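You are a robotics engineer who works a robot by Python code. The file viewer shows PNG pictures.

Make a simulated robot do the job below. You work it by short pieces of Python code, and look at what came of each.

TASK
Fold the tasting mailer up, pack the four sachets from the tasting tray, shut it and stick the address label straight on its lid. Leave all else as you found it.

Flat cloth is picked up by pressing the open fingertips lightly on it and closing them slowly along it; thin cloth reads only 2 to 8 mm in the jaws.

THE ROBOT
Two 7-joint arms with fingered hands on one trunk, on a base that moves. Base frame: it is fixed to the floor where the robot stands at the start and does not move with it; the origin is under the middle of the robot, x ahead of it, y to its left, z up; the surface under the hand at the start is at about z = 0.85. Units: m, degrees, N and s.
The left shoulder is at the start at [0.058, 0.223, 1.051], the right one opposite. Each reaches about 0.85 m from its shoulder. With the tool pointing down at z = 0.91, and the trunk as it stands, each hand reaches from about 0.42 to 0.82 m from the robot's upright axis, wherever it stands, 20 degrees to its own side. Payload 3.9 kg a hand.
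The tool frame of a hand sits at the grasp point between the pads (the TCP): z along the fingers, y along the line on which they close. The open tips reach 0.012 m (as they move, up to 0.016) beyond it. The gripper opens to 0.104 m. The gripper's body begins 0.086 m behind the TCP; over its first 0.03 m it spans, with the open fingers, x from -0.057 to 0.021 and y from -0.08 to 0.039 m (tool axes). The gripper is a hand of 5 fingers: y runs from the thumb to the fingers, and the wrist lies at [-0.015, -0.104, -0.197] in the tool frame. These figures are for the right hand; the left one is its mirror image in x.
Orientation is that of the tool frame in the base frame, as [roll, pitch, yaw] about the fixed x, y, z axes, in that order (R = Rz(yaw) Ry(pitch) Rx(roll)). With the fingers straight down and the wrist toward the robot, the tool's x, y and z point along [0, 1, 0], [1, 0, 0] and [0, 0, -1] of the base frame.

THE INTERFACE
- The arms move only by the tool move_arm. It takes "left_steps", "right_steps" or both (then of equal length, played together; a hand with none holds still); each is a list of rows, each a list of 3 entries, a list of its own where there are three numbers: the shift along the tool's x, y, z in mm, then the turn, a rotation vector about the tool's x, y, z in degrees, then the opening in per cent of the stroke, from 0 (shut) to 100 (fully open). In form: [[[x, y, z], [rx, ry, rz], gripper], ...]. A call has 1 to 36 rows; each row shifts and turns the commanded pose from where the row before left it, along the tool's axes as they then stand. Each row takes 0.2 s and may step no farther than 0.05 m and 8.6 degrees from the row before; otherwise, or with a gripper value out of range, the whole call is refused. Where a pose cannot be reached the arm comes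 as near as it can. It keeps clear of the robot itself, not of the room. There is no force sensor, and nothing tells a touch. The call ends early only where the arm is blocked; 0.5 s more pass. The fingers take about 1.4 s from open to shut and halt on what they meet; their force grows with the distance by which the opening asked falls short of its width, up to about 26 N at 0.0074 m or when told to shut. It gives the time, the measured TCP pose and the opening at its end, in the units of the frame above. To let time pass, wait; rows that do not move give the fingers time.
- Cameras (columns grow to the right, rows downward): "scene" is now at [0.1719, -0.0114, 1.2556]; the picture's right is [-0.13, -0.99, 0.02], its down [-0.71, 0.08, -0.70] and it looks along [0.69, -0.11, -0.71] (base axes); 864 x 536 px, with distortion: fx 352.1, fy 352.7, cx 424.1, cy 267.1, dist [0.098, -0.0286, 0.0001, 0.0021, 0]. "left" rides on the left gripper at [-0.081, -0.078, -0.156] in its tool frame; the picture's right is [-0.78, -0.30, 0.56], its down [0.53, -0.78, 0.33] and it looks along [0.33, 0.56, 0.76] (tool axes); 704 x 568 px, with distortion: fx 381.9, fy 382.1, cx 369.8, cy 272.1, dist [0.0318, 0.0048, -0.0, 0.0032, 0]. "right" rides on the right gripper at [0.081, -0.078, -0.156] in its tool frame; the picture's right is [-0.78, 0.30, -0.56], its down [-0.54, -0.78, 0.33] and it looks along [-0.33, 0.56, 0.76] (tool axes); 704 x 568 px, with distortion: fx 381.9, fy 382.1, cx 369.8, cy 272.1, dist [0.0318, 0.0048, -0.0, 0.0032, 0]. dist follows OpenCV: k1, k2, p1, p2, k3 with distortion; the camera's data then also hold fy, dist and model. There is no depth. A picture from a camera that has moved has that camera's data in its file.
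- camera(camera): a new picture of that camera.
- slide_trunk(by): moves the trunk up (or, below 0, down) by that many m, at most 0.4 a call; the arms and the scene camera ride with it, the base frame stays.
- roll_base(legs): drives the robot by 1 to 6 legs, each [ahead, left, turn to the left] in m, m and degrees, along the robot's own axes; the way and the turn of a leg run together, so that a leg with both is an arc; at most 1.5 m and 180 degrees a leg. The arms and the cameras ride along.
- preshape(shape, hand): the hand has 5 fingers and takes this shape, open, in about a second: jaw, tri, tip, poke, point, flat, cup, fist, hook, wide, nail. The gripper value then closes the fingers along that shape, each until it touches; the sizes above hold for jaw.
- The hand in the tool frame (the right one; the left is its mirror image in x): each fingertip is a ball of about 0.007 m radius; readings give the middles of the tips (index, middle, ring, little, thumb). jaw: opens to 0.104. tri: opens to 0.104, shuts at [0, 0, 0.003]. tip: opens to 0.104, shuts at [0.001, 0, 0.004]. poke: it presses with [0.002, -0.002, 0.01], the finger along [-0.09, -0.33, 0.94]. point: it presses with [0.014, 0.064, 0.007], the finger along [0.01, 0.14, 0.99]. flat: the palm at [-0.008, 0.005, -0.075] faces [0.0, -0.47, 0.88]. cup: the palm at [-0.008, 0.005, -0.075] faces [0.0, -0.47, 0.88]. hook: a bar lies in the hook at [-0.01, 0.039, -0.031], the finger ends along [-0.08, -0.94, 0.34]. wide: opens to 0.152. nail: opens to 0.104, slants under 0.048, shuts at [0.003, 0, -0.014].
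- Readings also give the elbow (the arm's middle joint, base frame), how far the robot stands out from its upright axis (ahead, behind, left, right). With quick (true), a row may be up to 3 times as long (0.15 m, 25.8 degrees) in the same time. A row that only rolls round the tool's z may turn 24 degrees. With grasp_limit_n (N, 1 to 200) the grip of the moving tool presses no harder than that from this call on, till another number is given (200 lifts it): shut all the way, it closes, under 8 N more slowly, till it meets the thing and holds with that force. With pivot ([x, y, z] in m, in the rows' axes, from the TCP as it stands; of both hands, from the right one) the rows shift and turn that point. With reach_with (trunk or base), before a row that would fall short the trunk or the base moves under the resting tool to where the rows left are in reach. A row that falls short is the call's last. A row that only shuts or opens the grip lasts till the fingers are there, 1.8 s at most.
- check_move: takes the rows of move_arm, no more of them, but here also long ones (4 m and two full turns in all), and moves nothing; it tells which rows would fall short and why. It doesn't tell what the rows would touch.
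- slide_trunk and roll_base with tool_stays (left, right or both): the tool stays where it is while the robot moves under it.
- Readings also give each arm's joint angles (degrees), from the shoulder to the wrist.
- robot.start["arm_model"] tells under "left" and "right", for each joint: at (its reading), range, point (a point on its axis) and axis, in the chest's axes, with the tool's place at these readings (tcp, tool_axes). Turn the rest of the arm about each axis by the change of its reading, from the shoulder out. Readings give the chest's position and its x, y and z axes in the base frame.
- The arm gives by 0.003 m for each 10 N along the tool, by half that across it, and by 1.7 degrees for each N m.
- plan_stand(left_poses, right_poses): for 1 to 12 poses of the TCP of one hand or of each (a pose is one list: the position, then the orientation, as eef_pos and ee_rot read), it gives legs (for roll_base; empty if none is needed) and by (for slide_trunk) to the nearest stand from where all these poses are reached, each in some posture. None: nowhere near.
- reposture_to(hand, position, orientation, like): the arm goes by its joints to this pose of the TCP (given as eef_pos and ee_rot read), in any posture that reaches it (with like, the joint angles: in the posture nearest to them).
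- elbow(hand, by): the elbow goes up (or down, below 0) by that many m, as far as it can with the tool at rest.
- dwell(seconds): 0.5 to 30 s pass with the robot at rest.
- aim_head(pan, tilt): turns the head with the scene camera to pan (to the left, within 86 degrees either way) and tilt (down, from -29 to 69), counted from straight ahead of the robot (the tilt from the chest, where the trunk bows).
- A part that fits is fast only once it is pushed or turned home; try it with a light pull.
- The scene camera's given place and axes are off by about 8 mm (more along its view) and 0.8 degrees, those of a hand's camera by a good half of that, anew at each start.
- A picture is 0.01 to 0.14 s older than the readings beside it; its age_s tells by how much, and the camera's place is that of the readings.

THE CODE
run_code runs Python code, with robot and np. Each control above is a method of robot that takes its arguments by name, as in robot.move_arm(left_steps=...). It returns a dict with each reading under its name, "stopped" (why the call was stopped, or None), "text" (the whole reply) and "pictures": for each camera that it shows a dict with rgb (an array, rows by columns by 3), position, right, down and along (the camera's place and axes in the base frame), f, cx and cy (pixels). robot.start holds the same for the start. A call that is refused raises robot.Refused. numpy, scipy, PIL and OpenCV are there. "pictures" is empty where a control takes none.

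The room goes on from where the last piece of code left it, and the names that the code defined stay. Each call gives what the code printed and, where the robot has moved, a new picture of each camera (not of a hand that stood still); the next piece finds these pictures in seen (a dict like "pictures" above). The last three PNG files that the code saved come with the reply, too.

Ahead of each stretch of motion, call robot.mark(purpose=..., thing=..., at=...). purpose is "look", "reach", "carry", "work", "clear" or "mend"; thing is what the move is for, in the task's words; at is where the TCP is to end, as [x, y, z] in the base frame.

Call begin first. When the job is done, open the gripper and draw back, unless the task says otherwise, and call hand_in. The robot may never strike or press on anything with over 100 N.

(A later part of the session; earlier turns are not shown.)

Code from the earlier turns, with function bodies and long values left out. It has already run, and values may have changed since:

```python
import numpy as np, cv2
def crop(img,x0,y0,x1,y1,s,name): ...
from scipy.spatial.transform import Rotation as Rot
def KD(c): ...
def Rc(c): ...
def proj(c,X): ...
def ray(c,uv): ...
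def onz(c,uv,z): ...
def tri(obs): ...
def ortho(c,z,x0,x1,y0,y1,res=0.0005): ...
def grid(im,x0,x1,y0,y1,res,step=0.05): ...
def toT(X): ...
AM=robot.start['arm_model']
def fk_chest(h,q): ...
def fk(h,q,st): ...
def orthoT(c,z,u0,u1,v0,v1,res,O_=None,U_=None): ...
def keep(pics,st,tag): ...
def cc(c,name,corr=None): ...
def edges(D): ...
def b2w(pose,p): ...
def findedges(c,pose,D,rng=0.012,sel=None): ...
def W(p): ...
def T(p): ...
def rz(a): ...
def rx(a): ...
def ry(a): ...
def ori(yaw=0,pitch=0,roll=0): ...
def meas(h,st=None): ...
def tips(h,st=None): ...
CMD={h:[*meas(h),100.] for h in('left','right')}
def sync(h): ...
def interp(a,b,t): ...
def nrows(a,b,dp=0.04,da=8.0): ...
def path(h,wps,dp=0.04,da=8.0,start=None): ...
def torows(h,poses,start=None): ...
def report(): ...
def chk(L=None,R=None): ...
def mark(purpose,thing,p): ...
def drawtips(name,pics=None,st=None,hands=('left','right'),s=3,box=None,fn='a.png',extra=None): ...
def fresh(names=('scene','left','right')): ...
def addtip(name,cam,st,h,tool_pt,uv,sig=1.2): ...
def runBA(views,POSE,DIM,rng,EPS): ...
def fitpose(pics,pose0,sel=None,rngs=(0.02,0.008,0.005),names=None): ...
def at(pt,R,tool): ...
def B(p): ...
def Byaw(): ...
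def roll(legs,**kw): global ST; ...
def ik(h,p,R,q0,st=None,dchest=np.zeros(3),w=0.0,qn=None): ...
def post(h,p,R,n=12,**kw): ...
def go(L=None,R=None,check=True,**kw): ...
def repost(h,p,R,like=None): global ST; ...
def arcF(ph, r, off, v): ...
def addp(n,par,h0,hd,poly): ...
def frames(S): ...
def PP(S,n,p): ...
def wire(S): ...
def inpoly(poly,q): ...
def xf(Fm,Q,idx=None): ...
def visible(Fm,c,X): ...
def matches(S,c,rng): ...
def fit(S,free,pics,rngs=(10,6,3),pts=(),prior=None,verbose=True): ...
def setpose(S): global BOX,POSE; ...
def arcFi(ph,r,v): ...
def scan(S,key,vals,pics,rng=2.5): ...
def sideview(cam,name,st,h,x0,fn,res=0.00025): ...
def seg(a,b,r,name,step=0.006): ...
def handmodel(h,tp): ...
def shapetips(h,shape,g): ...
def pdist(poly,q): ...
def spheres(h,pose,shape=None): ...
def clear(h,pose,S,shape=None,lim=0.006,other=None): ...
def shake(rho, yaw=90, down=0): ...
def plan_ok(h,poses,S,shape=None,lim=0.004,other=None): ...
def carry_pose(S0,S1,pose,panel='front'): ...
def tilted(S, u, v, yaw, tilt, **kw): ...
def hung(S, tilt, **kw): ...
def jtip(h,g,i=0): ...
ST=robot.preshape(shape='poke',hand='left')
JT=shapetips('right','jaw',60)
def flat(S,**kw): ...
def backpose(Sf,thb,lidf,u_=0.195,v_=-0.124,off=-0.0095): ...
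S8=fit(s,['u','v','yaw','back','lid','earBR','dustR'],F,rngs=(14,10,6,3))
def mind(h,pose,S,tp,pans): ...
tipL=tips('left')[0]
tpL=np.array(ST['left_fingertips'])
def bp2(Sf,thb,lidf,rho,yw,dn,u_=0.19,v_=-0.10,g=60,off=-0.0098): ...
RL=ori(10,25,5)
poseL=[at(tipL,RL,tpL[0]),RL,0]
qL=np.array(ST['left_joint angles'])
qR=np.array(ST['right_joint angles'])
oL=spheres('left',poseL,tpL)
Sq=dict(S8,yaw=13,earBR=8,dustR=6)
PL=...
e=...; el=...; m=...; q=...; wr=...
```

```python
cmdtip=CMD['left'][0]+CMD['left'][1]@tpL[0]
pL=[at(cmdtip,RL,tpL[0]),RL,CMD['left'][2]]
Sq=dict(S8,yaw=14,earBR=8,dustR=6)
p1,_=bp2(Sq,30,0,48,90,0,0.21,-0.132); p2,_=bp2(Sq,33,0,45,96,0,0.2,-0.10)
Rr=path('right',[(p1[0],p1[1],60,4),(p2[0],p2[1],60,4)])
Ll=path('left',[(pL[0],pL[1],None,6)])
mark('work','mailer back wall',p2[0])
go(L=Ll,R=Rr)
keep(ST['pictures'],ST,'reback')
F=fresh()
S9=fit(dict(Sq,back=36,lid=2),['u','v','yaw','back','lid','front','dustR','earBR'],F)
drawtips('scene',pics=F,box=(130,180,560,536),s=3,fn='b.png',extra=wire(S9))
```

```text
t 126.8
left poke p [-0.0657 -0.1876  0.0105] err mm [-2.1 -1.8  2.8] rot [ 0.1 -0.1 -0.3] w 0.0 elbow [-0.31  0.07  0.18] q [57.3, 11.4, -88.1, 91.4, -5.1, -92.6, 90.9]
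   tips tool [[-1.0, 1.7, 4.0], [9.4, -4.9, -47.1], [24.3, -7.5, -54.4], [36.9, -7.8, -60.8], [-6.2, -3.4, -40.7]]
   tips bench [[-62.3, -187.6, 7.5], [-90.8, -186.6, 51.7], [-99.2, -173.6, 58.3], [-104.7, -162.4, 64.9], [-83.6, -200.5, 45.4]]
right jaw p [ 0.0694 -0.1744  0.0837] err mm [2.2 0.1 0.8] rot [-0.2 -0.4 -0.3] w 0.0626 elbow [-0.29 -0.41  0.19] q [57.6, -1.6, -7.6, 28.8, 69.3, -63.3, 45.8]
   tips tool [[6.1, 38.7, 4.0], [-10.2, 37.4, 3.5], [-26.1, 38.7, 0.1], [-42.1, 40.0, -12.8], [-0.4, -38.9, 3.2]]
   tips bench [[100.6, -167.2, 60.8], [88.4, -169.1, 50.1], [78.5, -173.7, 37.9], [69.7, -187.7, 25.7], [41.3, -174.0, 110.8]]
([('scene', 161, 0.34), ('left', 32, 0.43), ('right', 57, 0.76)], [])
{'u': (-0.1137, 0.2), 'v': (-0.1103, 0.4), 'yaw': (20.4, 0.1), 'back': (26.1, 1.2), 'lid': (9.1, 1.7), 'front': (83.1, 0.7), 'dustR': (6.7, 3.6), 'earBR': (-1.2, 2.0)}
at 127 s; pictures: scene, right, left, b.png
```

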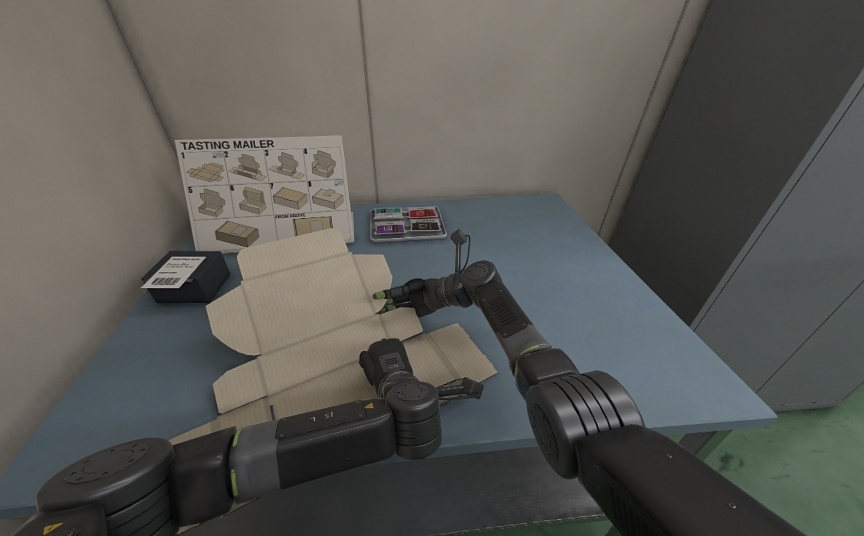

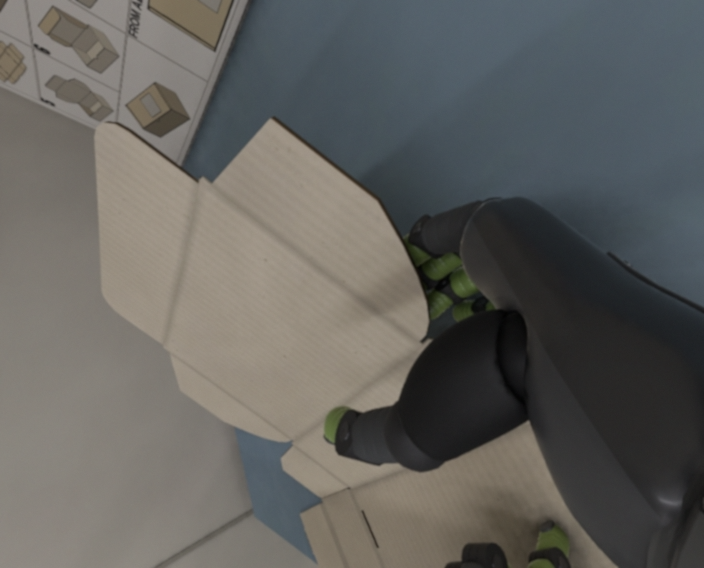

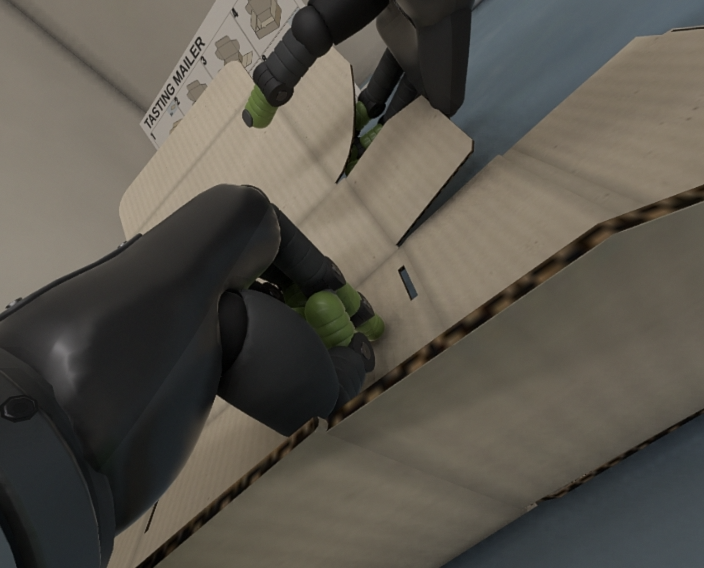

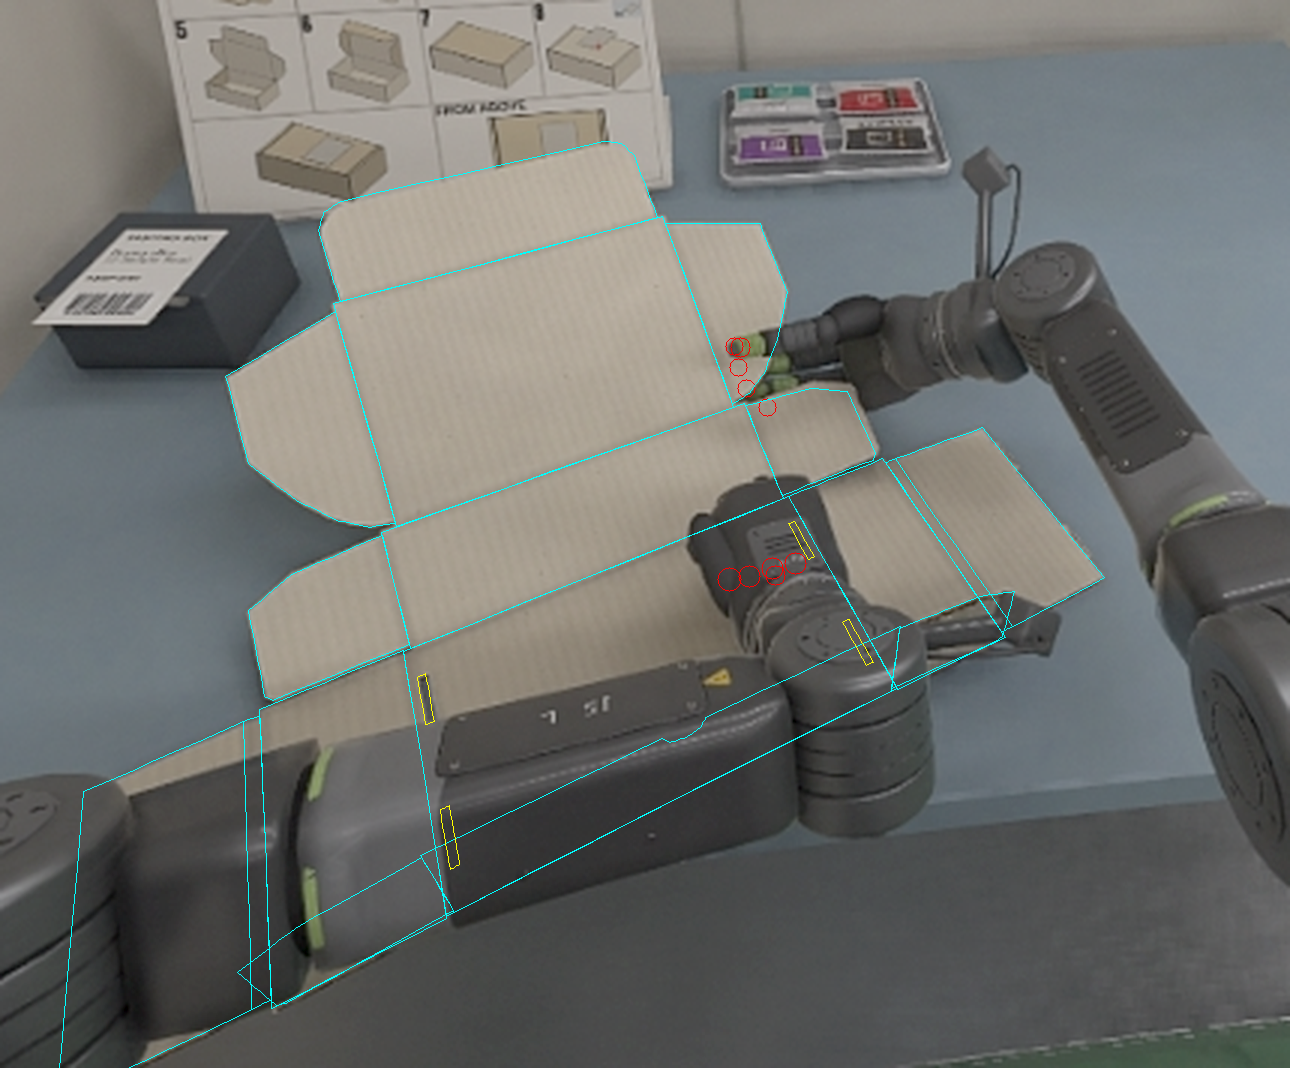

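```python
Rl,tl=frames(S9)['lid']
print('right tips in lid frame',np.round((tips('right')-tl)@Rl*1000))
R0,t0=frames(S9)['base']; fb=(tips('left')[0]-t0)@R0; print('left tip base',fb)
print('R in lid frame',np.round(Rl.T@CMD['right'][1],2))
def lidpinch(S,u_,v_,phi,tilt=0,lag=0,g=0,pan='lid'):
    Rl,tl=frames(S)[pan]
    # tool: z along +v, y along -n, x along +u ; phi>0 fingers toward the crease; tilt>0 fingers toward inner side; lag: roll back
    M=np.array([[1,0,0],[0,0,1],[0,-1,0]],float)
    R_=Rl@rz(phi)@rx(tilt)@ry(lag)@M
    return [at(tl+Rl@np.array([u_,v_,-0.0014]),R_,[0,0,0.003]),R_,g]
def about_finger(S,yaw,f):
    R0,t0=frames(S)['base']; fb=(f-t0)@R0; s=dict(S,yaw=yaw); c=f-rz(yaw)@fb; s['u'],s['v']=c[0],c[1]; return s
fL=tips('left')[0]; oL=spheres('left',CMD['left'],np.array(ST['left_fingertips']))
q=np.array(ST['right_joint angles'])
PL=[(20.4,32,9,-12,-6,5),(8,36,7,-8,-3,5),(2,50,5,-3,0,5),(2,70,3,4,2,8),(2,90,0,11,4,10),(2,105,0,16,5,12),(2,120,-5,20,5,12),(2,130,-12,22,5,12)]
for yaw,thb,lidf,phi,tilt,lag in PL:
    s=dict(about_finger(S9,yaw,fL),back=thb,lid=lidf,dustR=0,earBR=0)
    po=lidpinch(s,0.205,-0.104,phi,tilt,lag,3)
    q,e,el,wr,m=ik('right',po[0],po[1],q)
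    print(thb,np.round(po[0],3),np.round(q),round(e,1),'wr',np.round(wr,2),'el',np.round(el,2),round(m),'\n    ',clear('right',po,s,'jaw',0.002,oL),'L',mind('left',CMD['left'],s,np.array(ST['left_fingertips']),['back','lid','tuck','dustR']))
```

```text
right tips in lid frame [[ 197. -128.    1.]
 [ 181. -126.   -1.]
 [ 165. -126.   -5.]
 [ 147. -136.   -7.]
 [ 178. -114.   75.]]
left tip base [ 0.02118892 -0.09042024  0.00472642]
R in lid frame [[ 0.97  0.15  0.2 ]
 [-0.18 -0.18  0.97]
 [ 0.18 -0.97 -0.14]]
32 [ 0.094 -0.147  0.074] [ 68.  -5. -12.   7.  77. -60.  46.] 27.6 wr [ 0.02 -0.35  0.15] el [-0.27 -0.39  0.25] 5 
     {'palm|earBR': -11, 'little3|lid': -2, 'ring3|lid': -2, 'little3|dustR': -2, 'middle3|lid': -1, 'little3|back': 0, 'thumb3|lid': 0} L (np.float64(0.04665691595093527), 'index2|back')
36 [ 0.095 -0.182  0.08 ] [ 68.  -3. -11.   7.  78. -58.  44.] 3.6 wr [ 0.02 -0.38  0.14] el [-0.27 -0.4   0.25] 5 
     {'palm|earBR': -6, 'little3|dustR': -2, 'little3|lid': -1, 'ring3|lid': -1, 'middle3|lid': -1, 'thumb3|lid': 0, 'little3|back': 1} L (np.float64(0.04645624794447633), 'index2|back')
50 [ 0.075 -0.199  0.101] [ 52.   6. -21.  43.  83. -54.  52.] 0.0 wr [-0.01 -0.4   0.15] el [-0.31 -0.44  0.16] 29 
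     {'ring3|lid': -1, 'middle3|lid': -1, 'little3|dustR': -1, 'thumb3|lid': 0, 'little3|lid': 1, 'index3|lid': 1, 'ring3|dustR': 1} L (np.float64(0.04660222575214558), 'index2|back')
70 [ 0.039 -0.201  0.121] [ 46.  12. -26.  59.  86. -51.  45.] 0.0 wr [-0.04 -0.4   0.16] el [-0.34 -0.48  0.14] 35 
     {'ring3|lid': -3, 'little3|dustR': -2, 'ring3|dustR': -2, 'middle3|lid': -1, 'thumb3|lid': 0, 'index3|lid': 1, 'thumb1|dustR': 1} L (np.float64(0.0466989297825606), 'index2|back')
90 [-0.002 -0.202  0.129] [ 40.  19. -31.  75.  86. -44.  38.] 0.0 wr [-0.09 -0.4   0.17] el [-0.37 -0.51  0.12] 42 
     {'ring3|lid': -3, 'little3|dustR': -3, 'ring3|dustR': -3, 'middle3|lid': -2, 'thumb1|dustR': -1, 'thumb3|lid': 0, 'index3|lid': 1} L (np.float64(0.04097028991439306), 'middle1|back')
105 [-0.034 -0.203  0.125] [ 35.  24. -35.  86.  84. -35.  32.] 0.0 wr [-0.13 -0.4   0.16] el [-0.39 -0.54  0.11] 47 
     {'little3|dustR': -5, 'ring3|lid': -4, 'ring3|dustR': -4, 'middle3|lid': -2, 'thumb1|dustR': -2, 'thumb3|lid': 0, 'thumb2|dustR': 0} L (np.float64(0.027858070843062008), 'middle1|back')
120 [-0.061 -0.204  0.115] [ 30.  28. -38.  93.  80. -25.  27.] 0.0 wr [-0.17 -0.4   0.15] el [-0.42 -0.56  0.11] 51 
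     {'little3|dustR': -5, 'ring3|dustR': -4, 'ring3|lid': -3, 'middle3|lid': -2, 'thumb1|dustR': -2, 'middle3|dustR': -1, 'thumb3|lid': 0} L (np.float64(0.007151083854969554), 'index1|lid')
130 [-0.074 -0.204  0.106] [ 29.  30. -40.  96.  76. -20.  29.] 0.0 wr [-0.18 -0.4   0.14] el [-0.43 -0.57  0.11] 48 
     {'thumb3|other palm': -11, 'little3|dustR': -5, 'ring3|dustR': -4, 'ring3|lid': -2, 'middle3|lid': -2, 'thumb1|dustR': -2, 'middle3|dustR': -1} L (np.float64(-0.007474290203583794), 'middle1|lid')
at 127 s; pictures: none, as the robot has not moved
```

```python
Rl,tl=frames(S9)['lid']
pA=CMD['right'][0]+Rl@np.array([0.010,0.021,-0.003]); RA=CMD['right'][1]
pB=pA+RA@np.array([0,0.010,0])
for p_ in (pA,pB):
    q,e,el,wr,m=ik('right',p_,RA,np.array(ST['right_joint angles'])); print(np.round(q),e,m)
print(clear('right',[pA,RA,60],dict(S9,back=31,lid=7),'jaw',0.003,oL))
mark('work','mailer back wall',pB)
Rr=path('right',[(pA,RA,60,3),(pB,RA,20,3),(pB,RA,0,2)])
Ll=path('left',[(CMD['left'][0]+[0,0,-0.002],None,None,2)])
go(L=Ll,R=Rr,grasp_limit_n=14)
F=fresh()
S10=fit(dict(S9,back=38,lid=8),['u','v','yaw','back','lid','front','dustR','earBR'],F)
drawtips('scene',pics=F,box=(130,180,560,536),s=3,fn='b.png',extra=wire(S10))
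Rl,tl=frames(S10)['lid']; print('right tips in lid frame',np.round((tips('right')-tl)@Rl*1000))
```

```text
[ 60.   0. -28.  27.  88. -56.  48.] 0.0018987443116587957 23.248504292410672
[ 67.  -5. -17.   8.  84. -57.  35.] 0.12336886296446094 5.825761103544906
{'little1|earBR': -9, 'index1|dustR': -4, 'ring1|earBR': -3, 'index3|lid': 0, 'palm|earBR': 0, 'little2|earBR': 2, 'index3|dustR': 2}
t 130.1
left poke p [-0.0619 -0.187   0.0116] err mm [ 1.7 -1.3  5.9] rot [-0.3 -0.2 -0.4] w 0.0 elbow [-0.31  0.07  0.18] q [57.3, 11.3, -88.1, 91.0, -5.5, -92.4, 91.1]
   tips tool [[-1.6, 0.6, 2.4], [9.4, -4.9, -47.1], [24.3, -7.5, -54.4], [36.9, -7.8, -60.8], [-6.2, -3.4, -40.7]]
   tips bench [[-60.1, -188.1, 9.6], [-87.4, -186.0, 52.6], [-95.8, -173.1, 59.2], [-101.4, -161.9, 65.7], [-80.1, -200.0, 46.4]]
right jaw p [ 0.0773 -0.1489  0.0788] err mm [ 1.1  1.8 -0.3] rot [-0.2 -0.  -0. ] w 0.0134 elbow [-0.28 -0.39  0.24] q [65.1, -4.2, -13.8, 12.5, 79.3, -57.7, 38.1]
   tips tool [[5.9, 12.4, 2.8], [-10.6, 11.5, 2.8], [-27.1, 9.7, 1.3], [-42.8, 10.9, -11.7], [1.1, -2.0, -1.3]]
   tips bench [[89.9, -144.8, 74.2], [77.6, -146.1, 63.2], [64.9, -148.9, 52.8], [56.1, -162.9, 40.9], [76.8, -150.2, 81.0]]
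([('scene', 68, 1.14), ('left', 31, 0.39), ('right', 16, 0.56)], [])
{'u': (-0.1214, 0.3), 'v': (-0.11, 0.5), 'yaw': (23.7, 0.1), 'back': (34.9, 1.2), 'lid': (7.8, 2.0), 'front': (87.2, 0.4), 'dustR': (18.7, 1.3), 'earBR': (-17.6, 1.7)}
right tips in lid frame [[ 202. -117.   -5.]
 [ 186. -113.   -5.]
 [ 170. -110.   -4.]
 [ 151. -120.   -4.]
 [ 196. -116.   10.]]
at 130 s; pictures: scene, right, b.png
```

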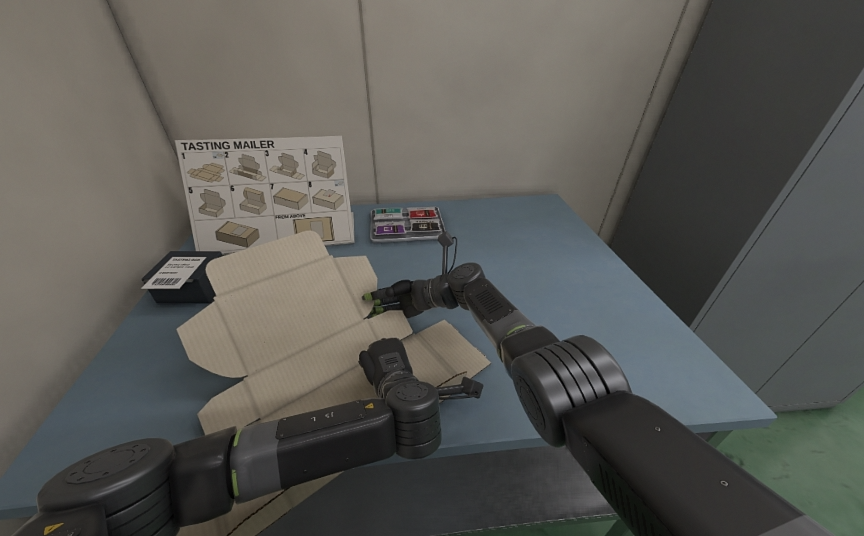

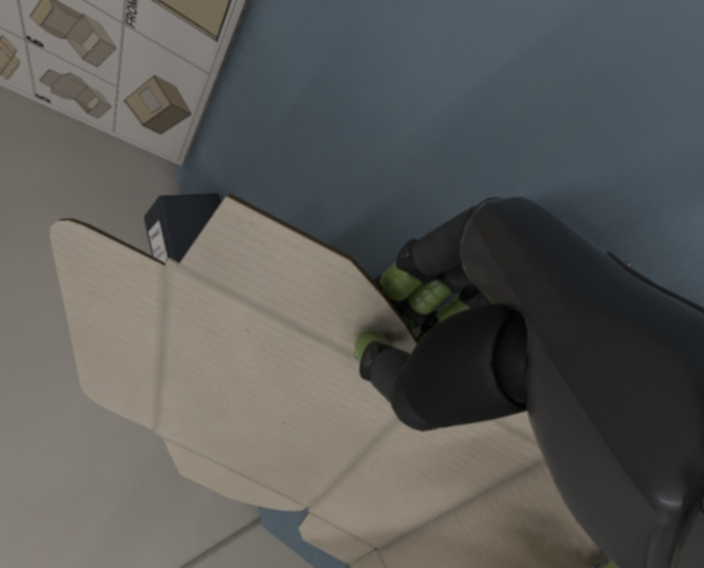

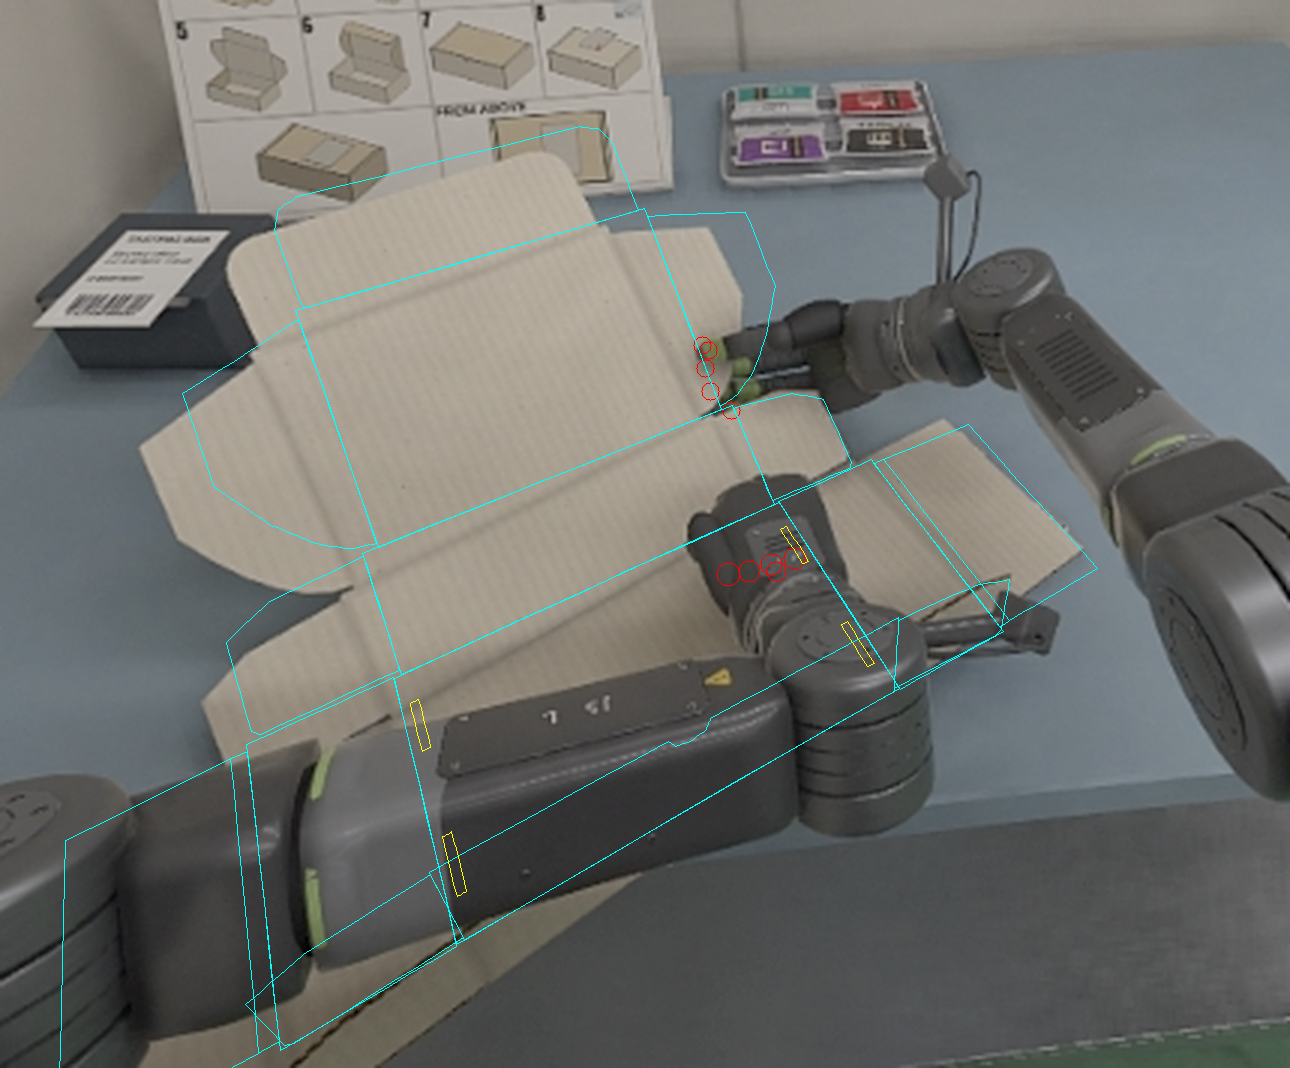

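```python
s=dict(about_finger(S9,30,tips('left')[0]),back=36,lid=6,dustR=8,earBR=0)
S10=fit(s,['u','v','yaw','back','lid','front','dustR','earBR'],F,rngs=(14,8,4,3))
drawtips('scene',pics=F,box=(130,180,560,536),s=3,fn='b.png',extra=wire(S10))
drawtips('right',pics=F,s=2,fn='a.png',extra=wire(S10))
Rl,tl=frames(S10)['lid']; print('right tips in lid frame',np.round((tips('right')-tl)@Rl*1000))
R0,t0=frames(S10)['base']; print((tips('left')[0]-t0)@R0)
```

```text
([('scene', 192, 0.56), ('left', 110, 0.68), ('right', 133, 0.63)], [])
{'u': (-0.1329, 0.2), 'v': (-0.1108, 0.4), 'yaw': (29.2, 0.1), 'back': (37.4, 0.4), 'lid': (0.7, 0.6), 'front': (82.2, 0.4), 'dustR': (8.8, 0.5), 'earBR': (-6.2, 1.6)}
right tips in lid frame [[ 201. -138.   -3.]
 [ 185. -134.   -5.]
 [ 169. -130.   -6.]
 [ 150. -138.   -6.]
 [ 194. -137.   11.]]
[ 0.02579053 -0.10304393  0.00677731]
at 130 s; pictures: b.png, a.png
```

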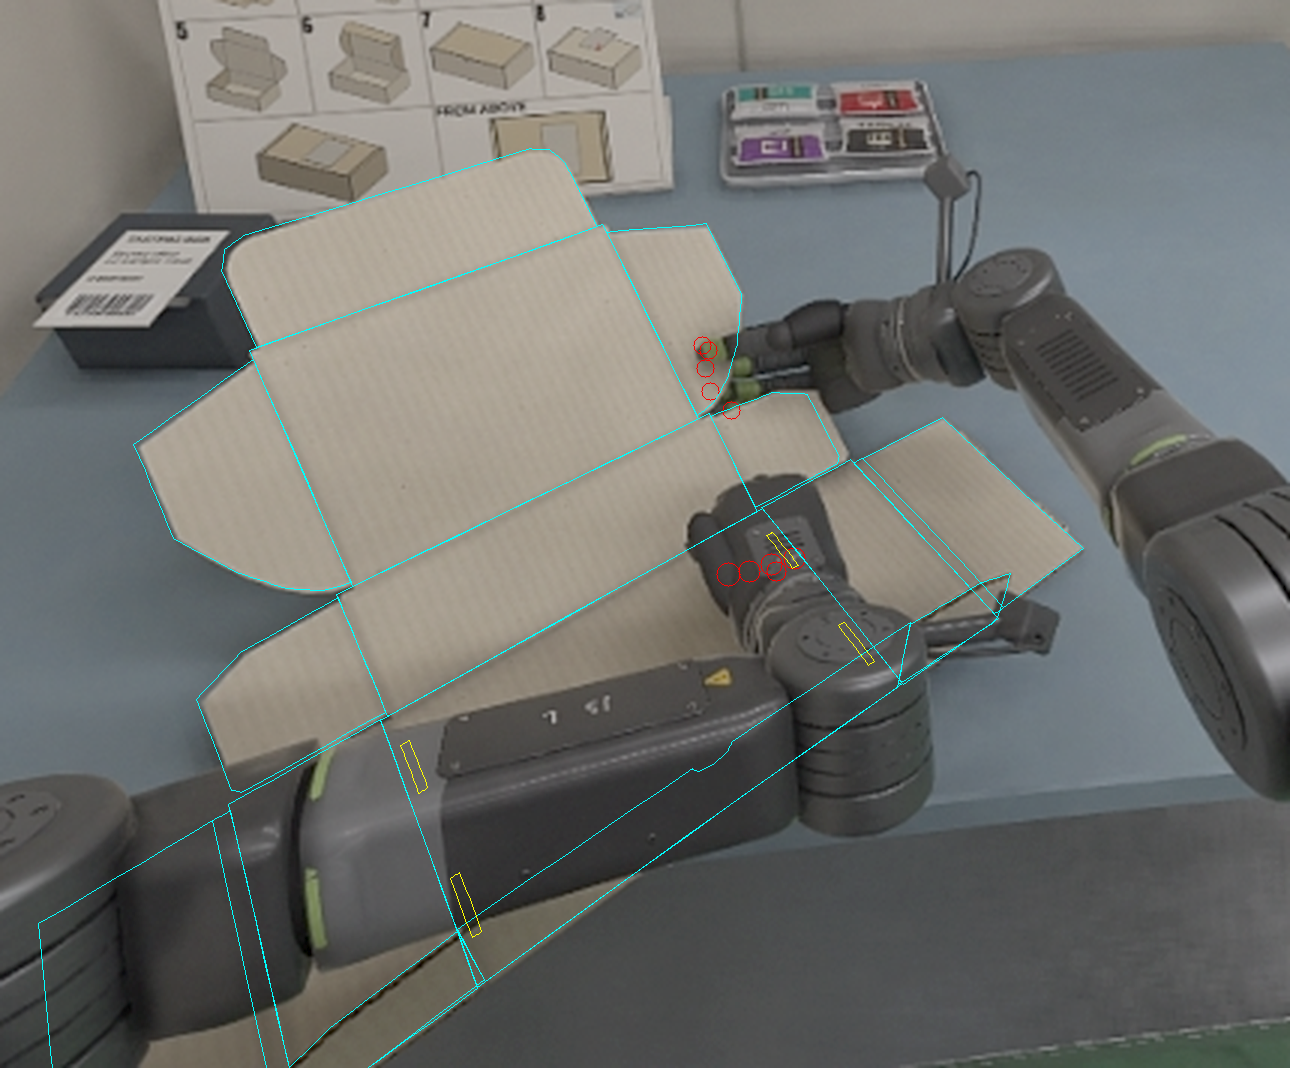

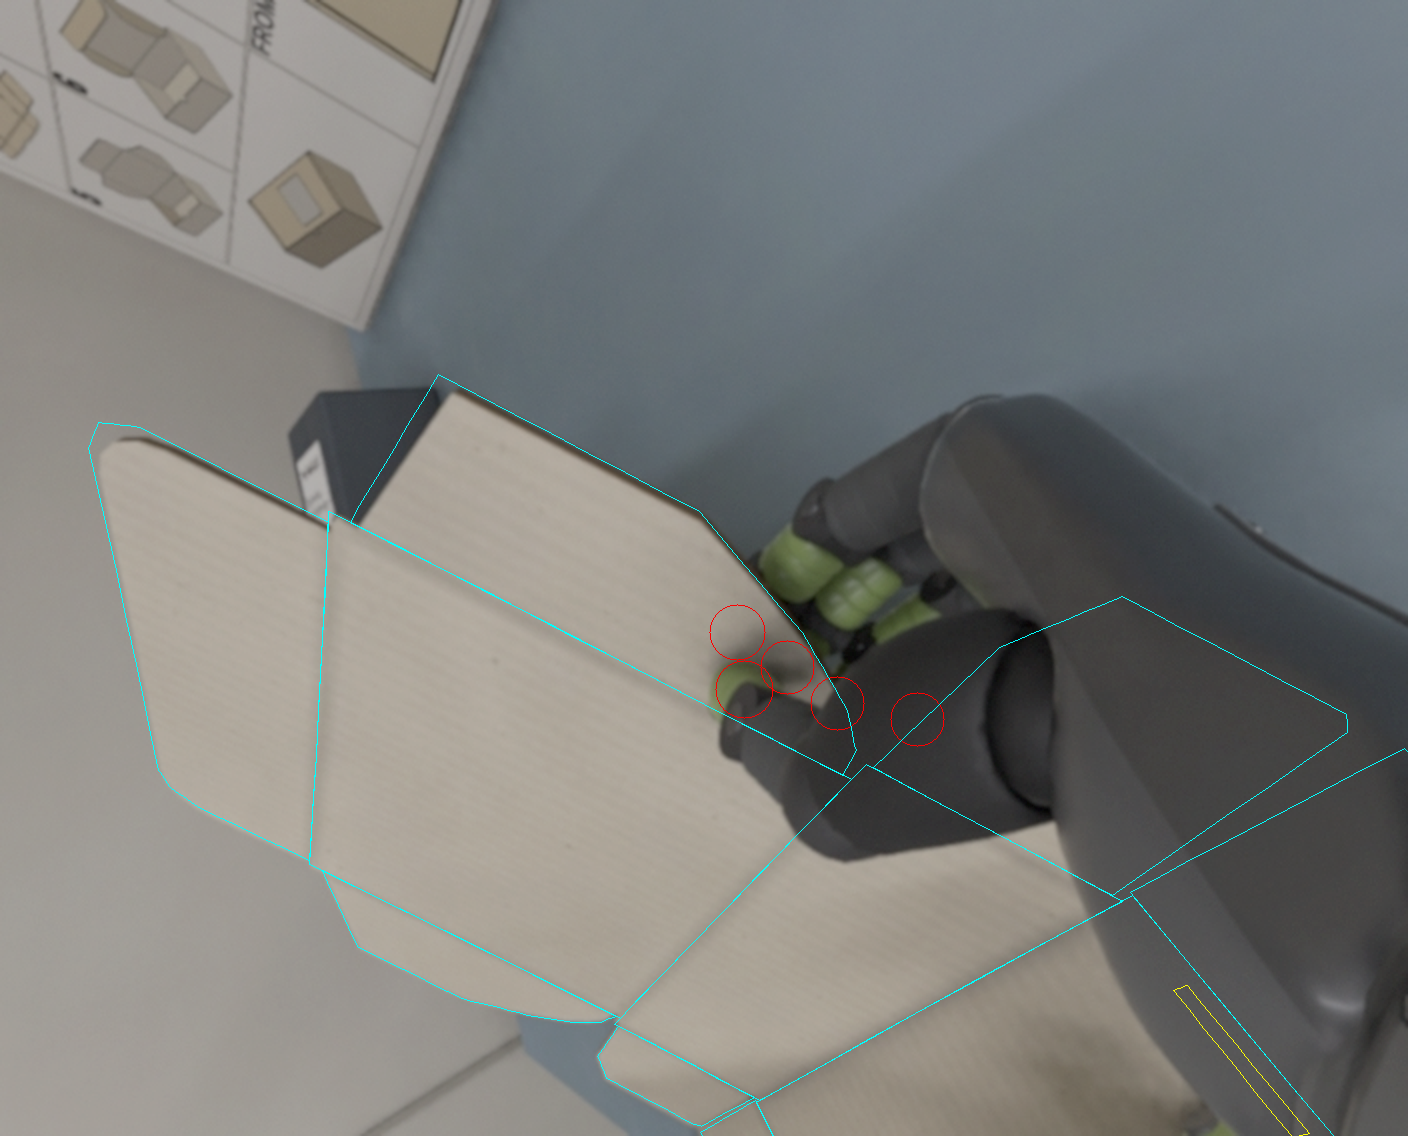

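```python
Rl,tl=frames(S10)['lid']; M_=np.array([[1,0,0],[0,0,1],[0,-1,0]],float)
rel=Rl.T@CMD['right'][1]@M_.T
phi0,tilt0,lag0=Rot.from_matrix(rel).as_euler('ZXY',degrees=True); print(phi0,tilt0,lag0)
tpR=np.array(ST['right_fingertips']); pc=(tpR[4]+(tpR[0]+tpR[1])/2)/2; print(pc)
pl=(CMD['right'][0]+CMD['right'][1]@pc-tl)@Rl; print(pl)
def lp(S,phi,tilt,lag,pl=pl,pc=pc,g=0):
    Rl,tl=frames(S)['lid']; R_=Rl@rz(phi)@rx(tilt)@ry(lag)@M_
    return [at(tl+Rl@pl,R_,pc),R_,g]
fL=tips('left')[0]; tpL=np.array(ST['left_fingertips']); oL=spheres('left',CMD['left'],tpL)
q=np.array(ST['right_joint angles'])
PL=[(29.2,37.4,0.7,phi0,tilt0,lag0),(15,38,1,phi0+2,tilt0+2,lag0),(2,42,2,phi0+4,tilt0+5,lag0-2),(2,55,4,-8,-4,6),(2,70,5,0,0,6),(2,90,4,8,3,8),(2,105,3,13,4,8),(2,118,0,17,5,8),(2,126,-8,19,5,8)]
for yaw,thb,lidf,phi,tilt,lag in PL:
    s=dict(about_finger(S10,yaw,fL),back=thb,lid=lidf,dustR=8,earBR=0)
    po=lp(s,phi,tilt,lag)
    q,e,el,wr,m=ik('right',po[0],po[1],q)
    print(thb,np.round(po[0],3),np.round(q),round(e,1),'wr',np.round(wr,2),'el',np.round(el,2),round(m),'\n    ',{k:v for k,v in clear('right',po,s,tpR,0.002,oL).items() if '3|dust' not in k},'L',mind('left',CMD['left'],s,tpL,['back','lid','tuck','dustR']),mind('left',CMD['left'],s,tpL,['front','earFR']))
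```

```text
-18.659072027569373 -14.087654109763614 -9.215666382787033
[-0.000625  0.004975  0.00075 ]
[ 0.19236694 -0.13743525  0.00455298]
37.4 [ 0.076 -0.151  0.079] [ 66.  -4. -22.  10.  89. -57.  37.] 0.0 wr [ 0.01 -0.36  0.14] el [-0.27 -0.39  0.24] 8 
     {'little1|earBR': -10, 'little3|earBR': -5, 'palm|earBR': -3, 'little2|earBR': -3} L (np.float64(0.04404572227321732), 'index2|back') (np.float64(0.001114948631992156), 'flange|front')
38 [ 0.08  -0.186  0.08 ] [ 51.   7. -31.  46.  84. -45.  63.] 0.0 wr [-0.02 -0.37  0.14] el [-0.32 -0.45  0.16] 30 
     {'little1|earBR': -7, 'little3|earBR': -5, 'palm|earBR': -3, 'little2|earBR': -2} L (np.float64(0.04370594867639125), 'index2|back') (np.float64(-0.0009749532079532852), 'flange|front')
42 [ 0.071 -0.218  0.086] [ 41.  14. -33.  63.  78. -31.  72.] 0.0 wr [-0.07 -0.39  0.12] el [-0.36 -0.49  0.13] 37 
     {'little3|earBR': -2, 'palm|earBR': -1, 'little1|earBR': -1} L (np.float64(0.04368545315053851), 'index2|back') (np.float64(-0.001653778053321392), 'flange|front')
55 [ 0.05  -0.219  0.102] [ 43.  16. -32.  62.  90. -41.  62.] 0.0 wr [-0.06 -0.41  0.14] el [-0.35 -0.5   0.13] 39 
     {'little2|earBR': -9, 'little3|earBR': -8, 'little1|earBR': -7} L (np.float64(0.04381090119460545), 'index2|back') (np.float64(-0.001653778053321392), 'flange|front')
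70 [ 0.022 -0.22   0.113] [ 39.  16. -26.  66.  93. -44.  40.] 0.0 wr [-0.07 -0.42  0.14] el [-0.37 -0.5   0.12] 39 
     {'little2|earBR': -7, 'little3|earBR': -7, 'little1|earBR': -2} L (np.float64(0.043872280234461894), 'index2|back') (np.float64(-0.001653778053321392), 'flange|front')
90 [-0.017 -0.222  0.116] [ 33.  18. -24.  77.  92. -43.  24.] 0.0 wr [-0.11 -0.43  0.14] el [-0.4  -0.51  0.1 ] 41 
     {'little2|earBR': -5, 'little3|earBR': -5} L (np.float64(0.03776025578793807), 'index1|back') (np.float64(-0.001653778053321392), 'flange|front')
105 [-0.045 -0.223  0.11 ] [ 26.  19. -22.  84.  93. -40.   9.] 0.0 wr [-0.14 -0.43  0.12] el [-0.43 -0.51  0.08] 42 
     {'little3|earBR': -3, 'little2|earBR': -2, 'thumb2|dustR': 2} L (np.float64(0.02603801485534408), 'index1|back') (np.float64(-0.001653778053321392), 'flange|front')
118 [-0.067 -0.223  0.099] [ 21.  18. -20.  88.  94. -37.  -4.] 0.0 wr [-0.17 -0.42  0.11] el [-0.45 -0.51  0.07] 41 
     {'little3|earBR': -1, 'little2|earBR': 1, 'thumb2|dustR': 2} L (np.float64(0.006380460859068871), 'index1|dustR') (np.float64(-0.001653778053321392), 'flange|front')
126 [-0.076 -0.224  0.094] [ 20.  20. -22.  91.  92. -35.  -1.] 0.0 wr [-0.18 -0.42  0.11] el [-0.46 -0.52  0.07] 43 
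     {'little3|earBR': 0, 'thumb3|other palm': 0, 'thumb2|dustR': 2} L (np.float64(-0.003928376248486899), 'index1|dustR') (np.float64(-0.001653778053321392), 'flange|front')
at 130 s; pictures: none, as the robot has not moved
```

```python
wps=[]
for yaw,thb,lidf,phi,tilt,lag in [(20,38,1,phi0+1,tilt0+1,lag0),(10,39,1,phi0+2,tilt0+3,lag0),(2,43,2,phi0+4,tilt0+5,lag0),(1,54,4,-9,-5,-3),(1,65,5,-3,-2,0)]:
    s=dict(about_finger(S10,yaw,fL),back=thb,lid=lidf,dustR=8,earBR=0); po=lp(s,phi,tilt,lag); wps.append((po[0],po[1],0,2))
mark('work','mailer back wall',po[0])
go(R=path('right',wps),grasp_limit_n=20)
F=fresh()
S11=fit(s,['u','v','yaw','back','lid','front','dustR','earBR'],F,rngs=(14,8,4,3))
drawtips('scene',pics=F,box=(130,160,600,536),s=3,fn='b.png',extra=wire(S11))
Rl,tl=frames(S11)['lid']; print('right tips in lid frame',np.round((tips('right')-tl)@Rl*1000))
R0,t0=frames(S11)['base']; print((tips('left')[0]-t0)@R0)
```

```text
t 132.7
left poke p [-0.0642 -0.1908  0.0114] err mm [-0.6 -5.   5.7] rot [-0.2 -0.3  0.1] w 0.0 elbow [-0.31  0.07  0.18] q [57.3, 11.2, -88.1, 91.2, -5.4, -92.3, 90.9]
   tips tool [[-3.2, -2.4, 2.5], [9.4, -4.9, -47.1], [24.3, -7.5, -54.4], [36.9, -7.8, -60.8], [-6.4, -3.8, -40.8]]
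   tips bench [[-64.7, -193.9, 7.9], [-89.6, -189.6, 52.5], [-97.9, -176.6, 59.1], [-103.4, -165.4, 65.7], [-82.8, -203.9, 46.1]]
right jaw p [ 0.032  -0.2226  0.1107] err mm [ 1.8 -1.   0.7] rot [ 0.   0.5 -0.3] w 0.0049 elbow [-0.38 -0.48  0.1 ] q [36.3, 11.2, -19.1, 65.8, 87.9, -43.4, 38.7]
   tips tool [[5.7, 10.1, 4.4], [-9.8, 10.0, 4.8], [-28.3, 9.0, 0.9], [-42.1, 7.1, -12.4], [1.5, -2.3, -0.2]]
   tips bench [[43.6, -218.7, 112.8], [38.3, -217.4, 98.3], [31.0, -220.3, 81.1], [24.1, -232.8, 68.2], [30.4, -222.8, 112.9]]
([('scene', 226, 0.62), ('left', 41, 0.51), ('right', 118, 0.47)], [])
{'u': (-0.101, 0.2), 'v': (-0.0975, 0.3), 'yaw': (6.5, 0.1), 'back': (60.5, 0.7), 'lid': (8.7, 1.0), 'front': (101.4, 0.5), 'dustR': (16.1, 0.9), 'earBR': (21.3, 1.0)}
right tips in lid frame [[ 201. -137.    3.]
 [ 186. -135.    3.]
 [ 167. -137.    4.]
 [ 152. -149.    7.]
 [ 197. -139.   16.]]
[ 0.02518816 -0.09986734  0.00508345]
at 133 s; pictures: scene, right, left, b.png
```

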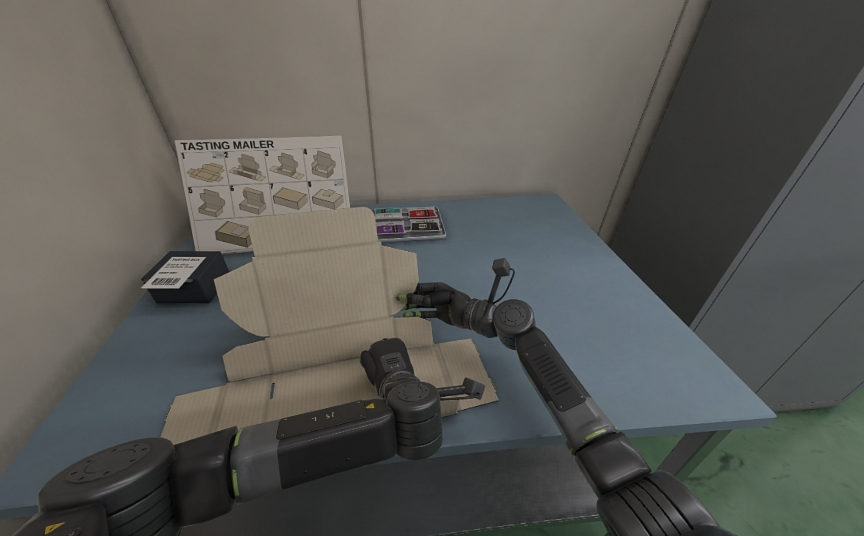

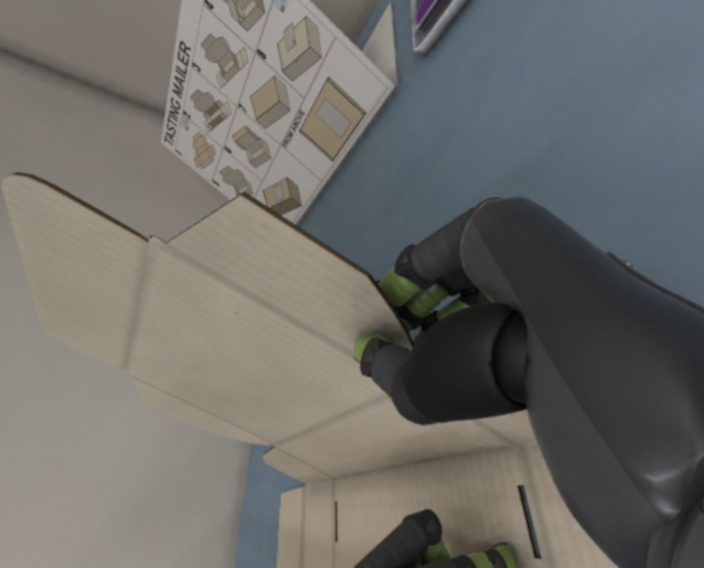

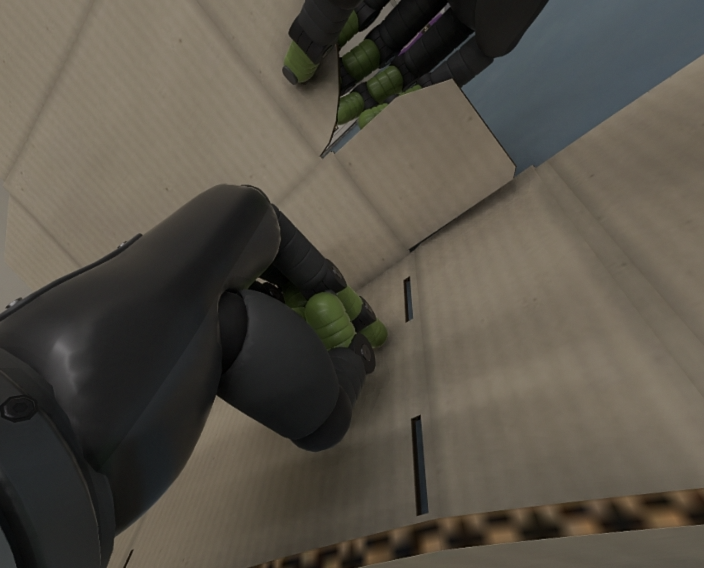

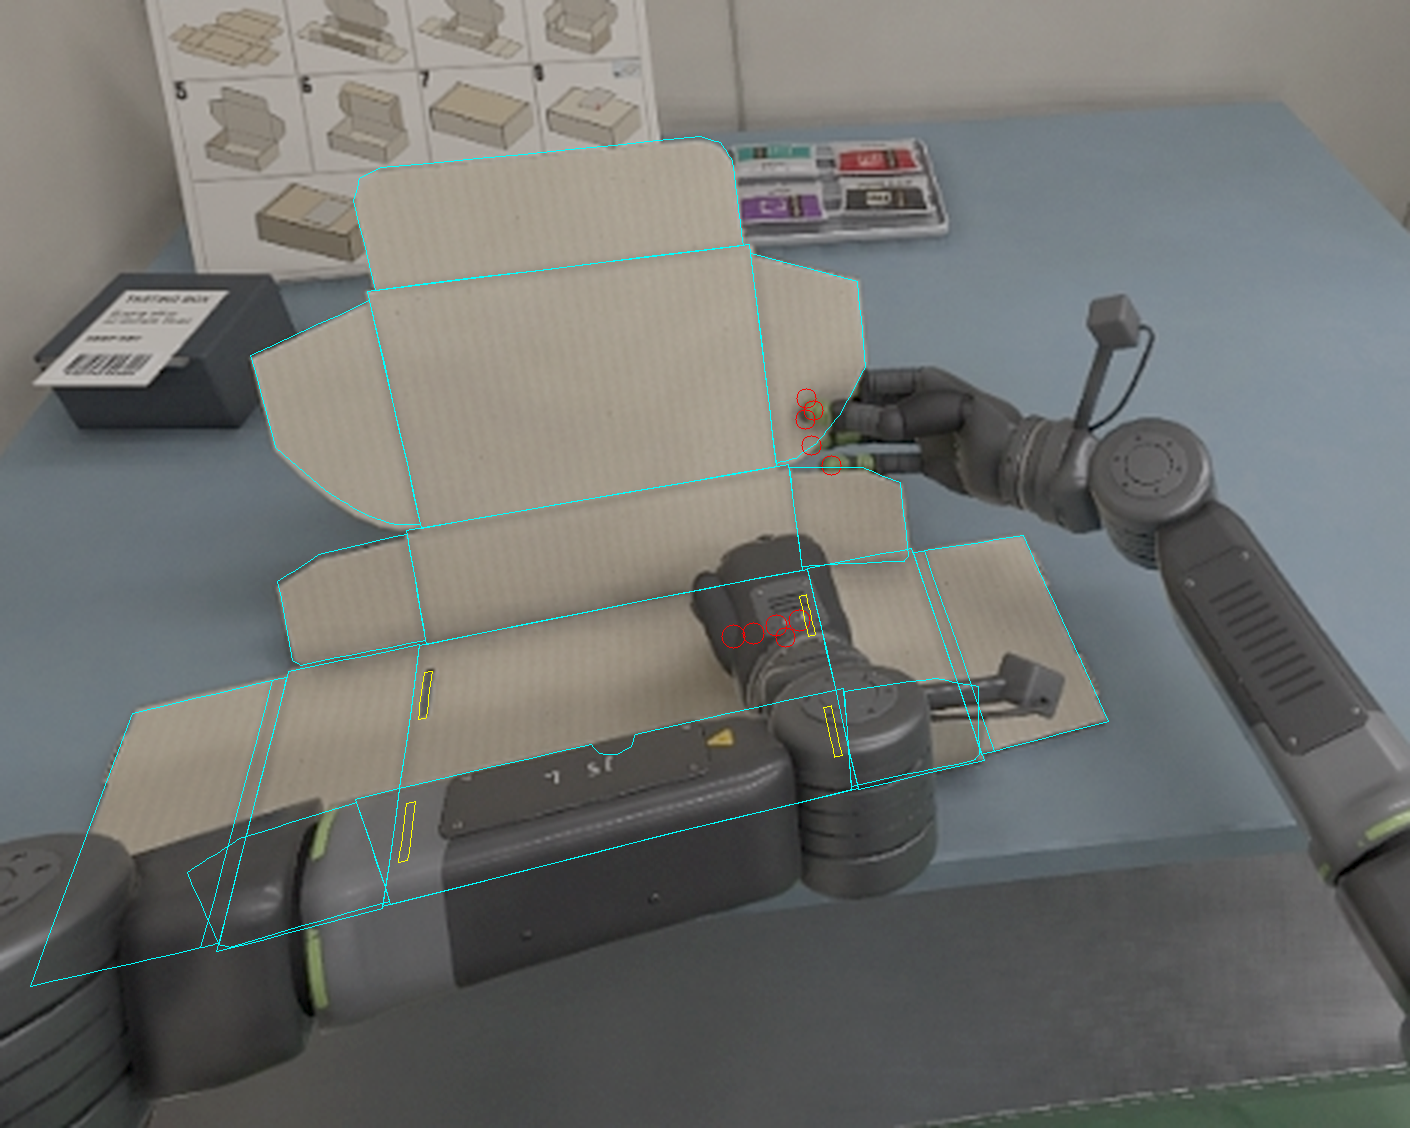

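```python
S11['front']=84
Rl,tl=frames(S11)['lid']
rel=Rl.T@CMD['right'][1]@M_.T
print(Rot.from_matrix(rel).as_euler('ZXY',degrees=True))
tpR=np.array(ST['right_fingertips']); pc=(tpR[4]+(tpR[0]+tpR[1])/2)/2
pl=(meas('right')[0]+CMD['right'][1]@pc-tl)@Rl; print(pl)
tpL=np.array(ST['left_fingertips']); oL=spheres('left',CMD['left'],tpL)
wps=[]; q=np.array(ST['right_joint angles'])
for yaw,thb,lidf,phi,tilt,lag in [(6,72,8,1,-2,4),(5,85,7,6,0,5),(4,98,6,11,1,5),(4,111,4,15,2,5)]:
    s=dict(about_finger(S11,yaw,tips('left')[0]),back=thb,lid=lidf,dustR=14,earBR=15); po=lp(s,phi,tilt,lag,pl,pc); wps.append((po[0],po[1],0,2))
    q,e,el,wr,m=ik('right',po[0],po[1],q)
    print(thb,np.round(po[0],3),np.round(q),round(e,1),'wr',np.round(wr,2),round(m),{k:v for k,v in clear('right',po,s,tpR,0.002,oL).items() if '3|dust' not in k},'L',mind('left',CMD['left'],s,tpL,['back','lid','tuck','dustR']))
mark('work','mailer back wall',po[0])
go(R=path('right',wps))
F=fresh()
S12=fit(s,['u','v','yaw','back','lid','dustR','earBR'],F,rngs=(14,8,4,3))
drawtips('scene',pics=F,box=(130,160,600,536),s=3,fn='b.png',extra=wire(S12))
Rl,tl=frames(S12)['lid']; print('right tips in lid frame',np.round((tips('right')-tl)@Rl*1000))
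R0,t0=frames(S12)['base']; print((tips('left')[0]-t0)@R0)
```

```text
[-5.00609992 -7.09354323 -1.11562971]
[ 0.19500847 -0.13760426  0.00958506]
72 [ 0.011 -0.226  0.117] [ 37.  15. -23.  67.  95. -46.  30.] 0.0 wr [-0.08 -0.43  0.13] 38 {'little3|earBR': -6, 'little2|earBR': -1, 'thumb2|dustR': 0} L (np.float64(0.042155931518208054), 'index2|back')
85 [-0.015 -0.23   0.118] [ 33.  16. -21.  74.  95. -46.  19.] 0.0 wr [-0.1  -0.43  0.13] 39 {'little3|earBR': -4, 'thumb2|dustR': -1, 'little2|earBR': 1} L (np.float64(0.03704717796215081), 'middle1|back')
98 [-0.041 -0.232  0.114] [ 27.  17. -19.  81.  96. -43.   6.] 0.0 wr [-0.13 -0.44  0.12] 40 {'little3|earBR': -2, 'thumb2|dustR': -1} L (np.float64(0.027536933204305045), 'middle1|back')
111 [-0.064 -0.234  0.105] [ 21.  16. -16.  85.  98. -42.  -9.] 0.0 wr [-0.16 -0.44  0.11] 39 {'thumb2|dustR': -2, 'little3|earBR': 0, 'thumb3|other palm': 14} L (np.float64(0.01365764563459502), 'middle1|lid')
t 134.8
left poke p [-0.0668 -0.1901  0.0123] err mm [-3.2 -4.4  6.6] rot [-0.2 -0.3  0.2] w 0.0 elbow [-0.31  0.07  0.18] q [57.4, 11.2, -88.1, 91.5, -5.4, -92.5, 90.8]
   tips tool [[-1.9, 1.0, 3.2], [9.4, -4.9, -47.1], [24.3, -7.5, -54.4], [36.9, -7.8, -60.8], [-5.7, -3.6, -41.2]]
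   tips bench [[-64.3, -191.3, 9.7], [-92.2, -189.0, 53.4], [-100.5, -176.0, 60.0], [-105.9, -164.7, 66.6], [-85.5, -202.6, 47.5]]
right jaw p [-0.0621 -0.232   0.1079] err mm [1.8 1.8 3.1] rot [-0.6  0.3 -0. ] w 0.005 elbow [-0.45 -0.48  0.06] q [20.2, 13.0, -12.1, 85.7, 95.1, -44.5, -8.3]
   tips tool [[5.7, 10.1, 4.4], [-10.5, 11.0, 5.4], [-27.4, 10.6, 1.5], [-41.7, 4.2, -12.3], [-0.1, -2.7, 0.0]]
   tips bench [[-54.5, -225.7, 115.4], [-48.1, -228.5, 100.8], [-42.7, -236.2, 86.2], [-44.0, -253.3, 74.4], [-64.6, -232.2, 106.9]]
([('scene', 171, 0.67), ('left', 8, 0.5), ('right', 67, 0.29)], [])
{'u': (-0.0988, 0.4), 'v': (-0.0955, 0.4), 'yaw': (5.9, 0.1), 'back': (116.9, 0.4), 'lid': (-1.1, 0.6), 'dustR': (4.9, 0.5), 'earBR': (12.7, 1.5)}
right tips in lid frame [[ 203. -134.   -6.]
 [ 187. -138.   -5.]
 [ 172. -146.   -3.]
 [ 162. -163.    5.]
 [ 199. -140.    7.]]
[ 0.02442525 -0.09892649  0.00689877]
at 135 s; pictures: scene, right, b.png
```

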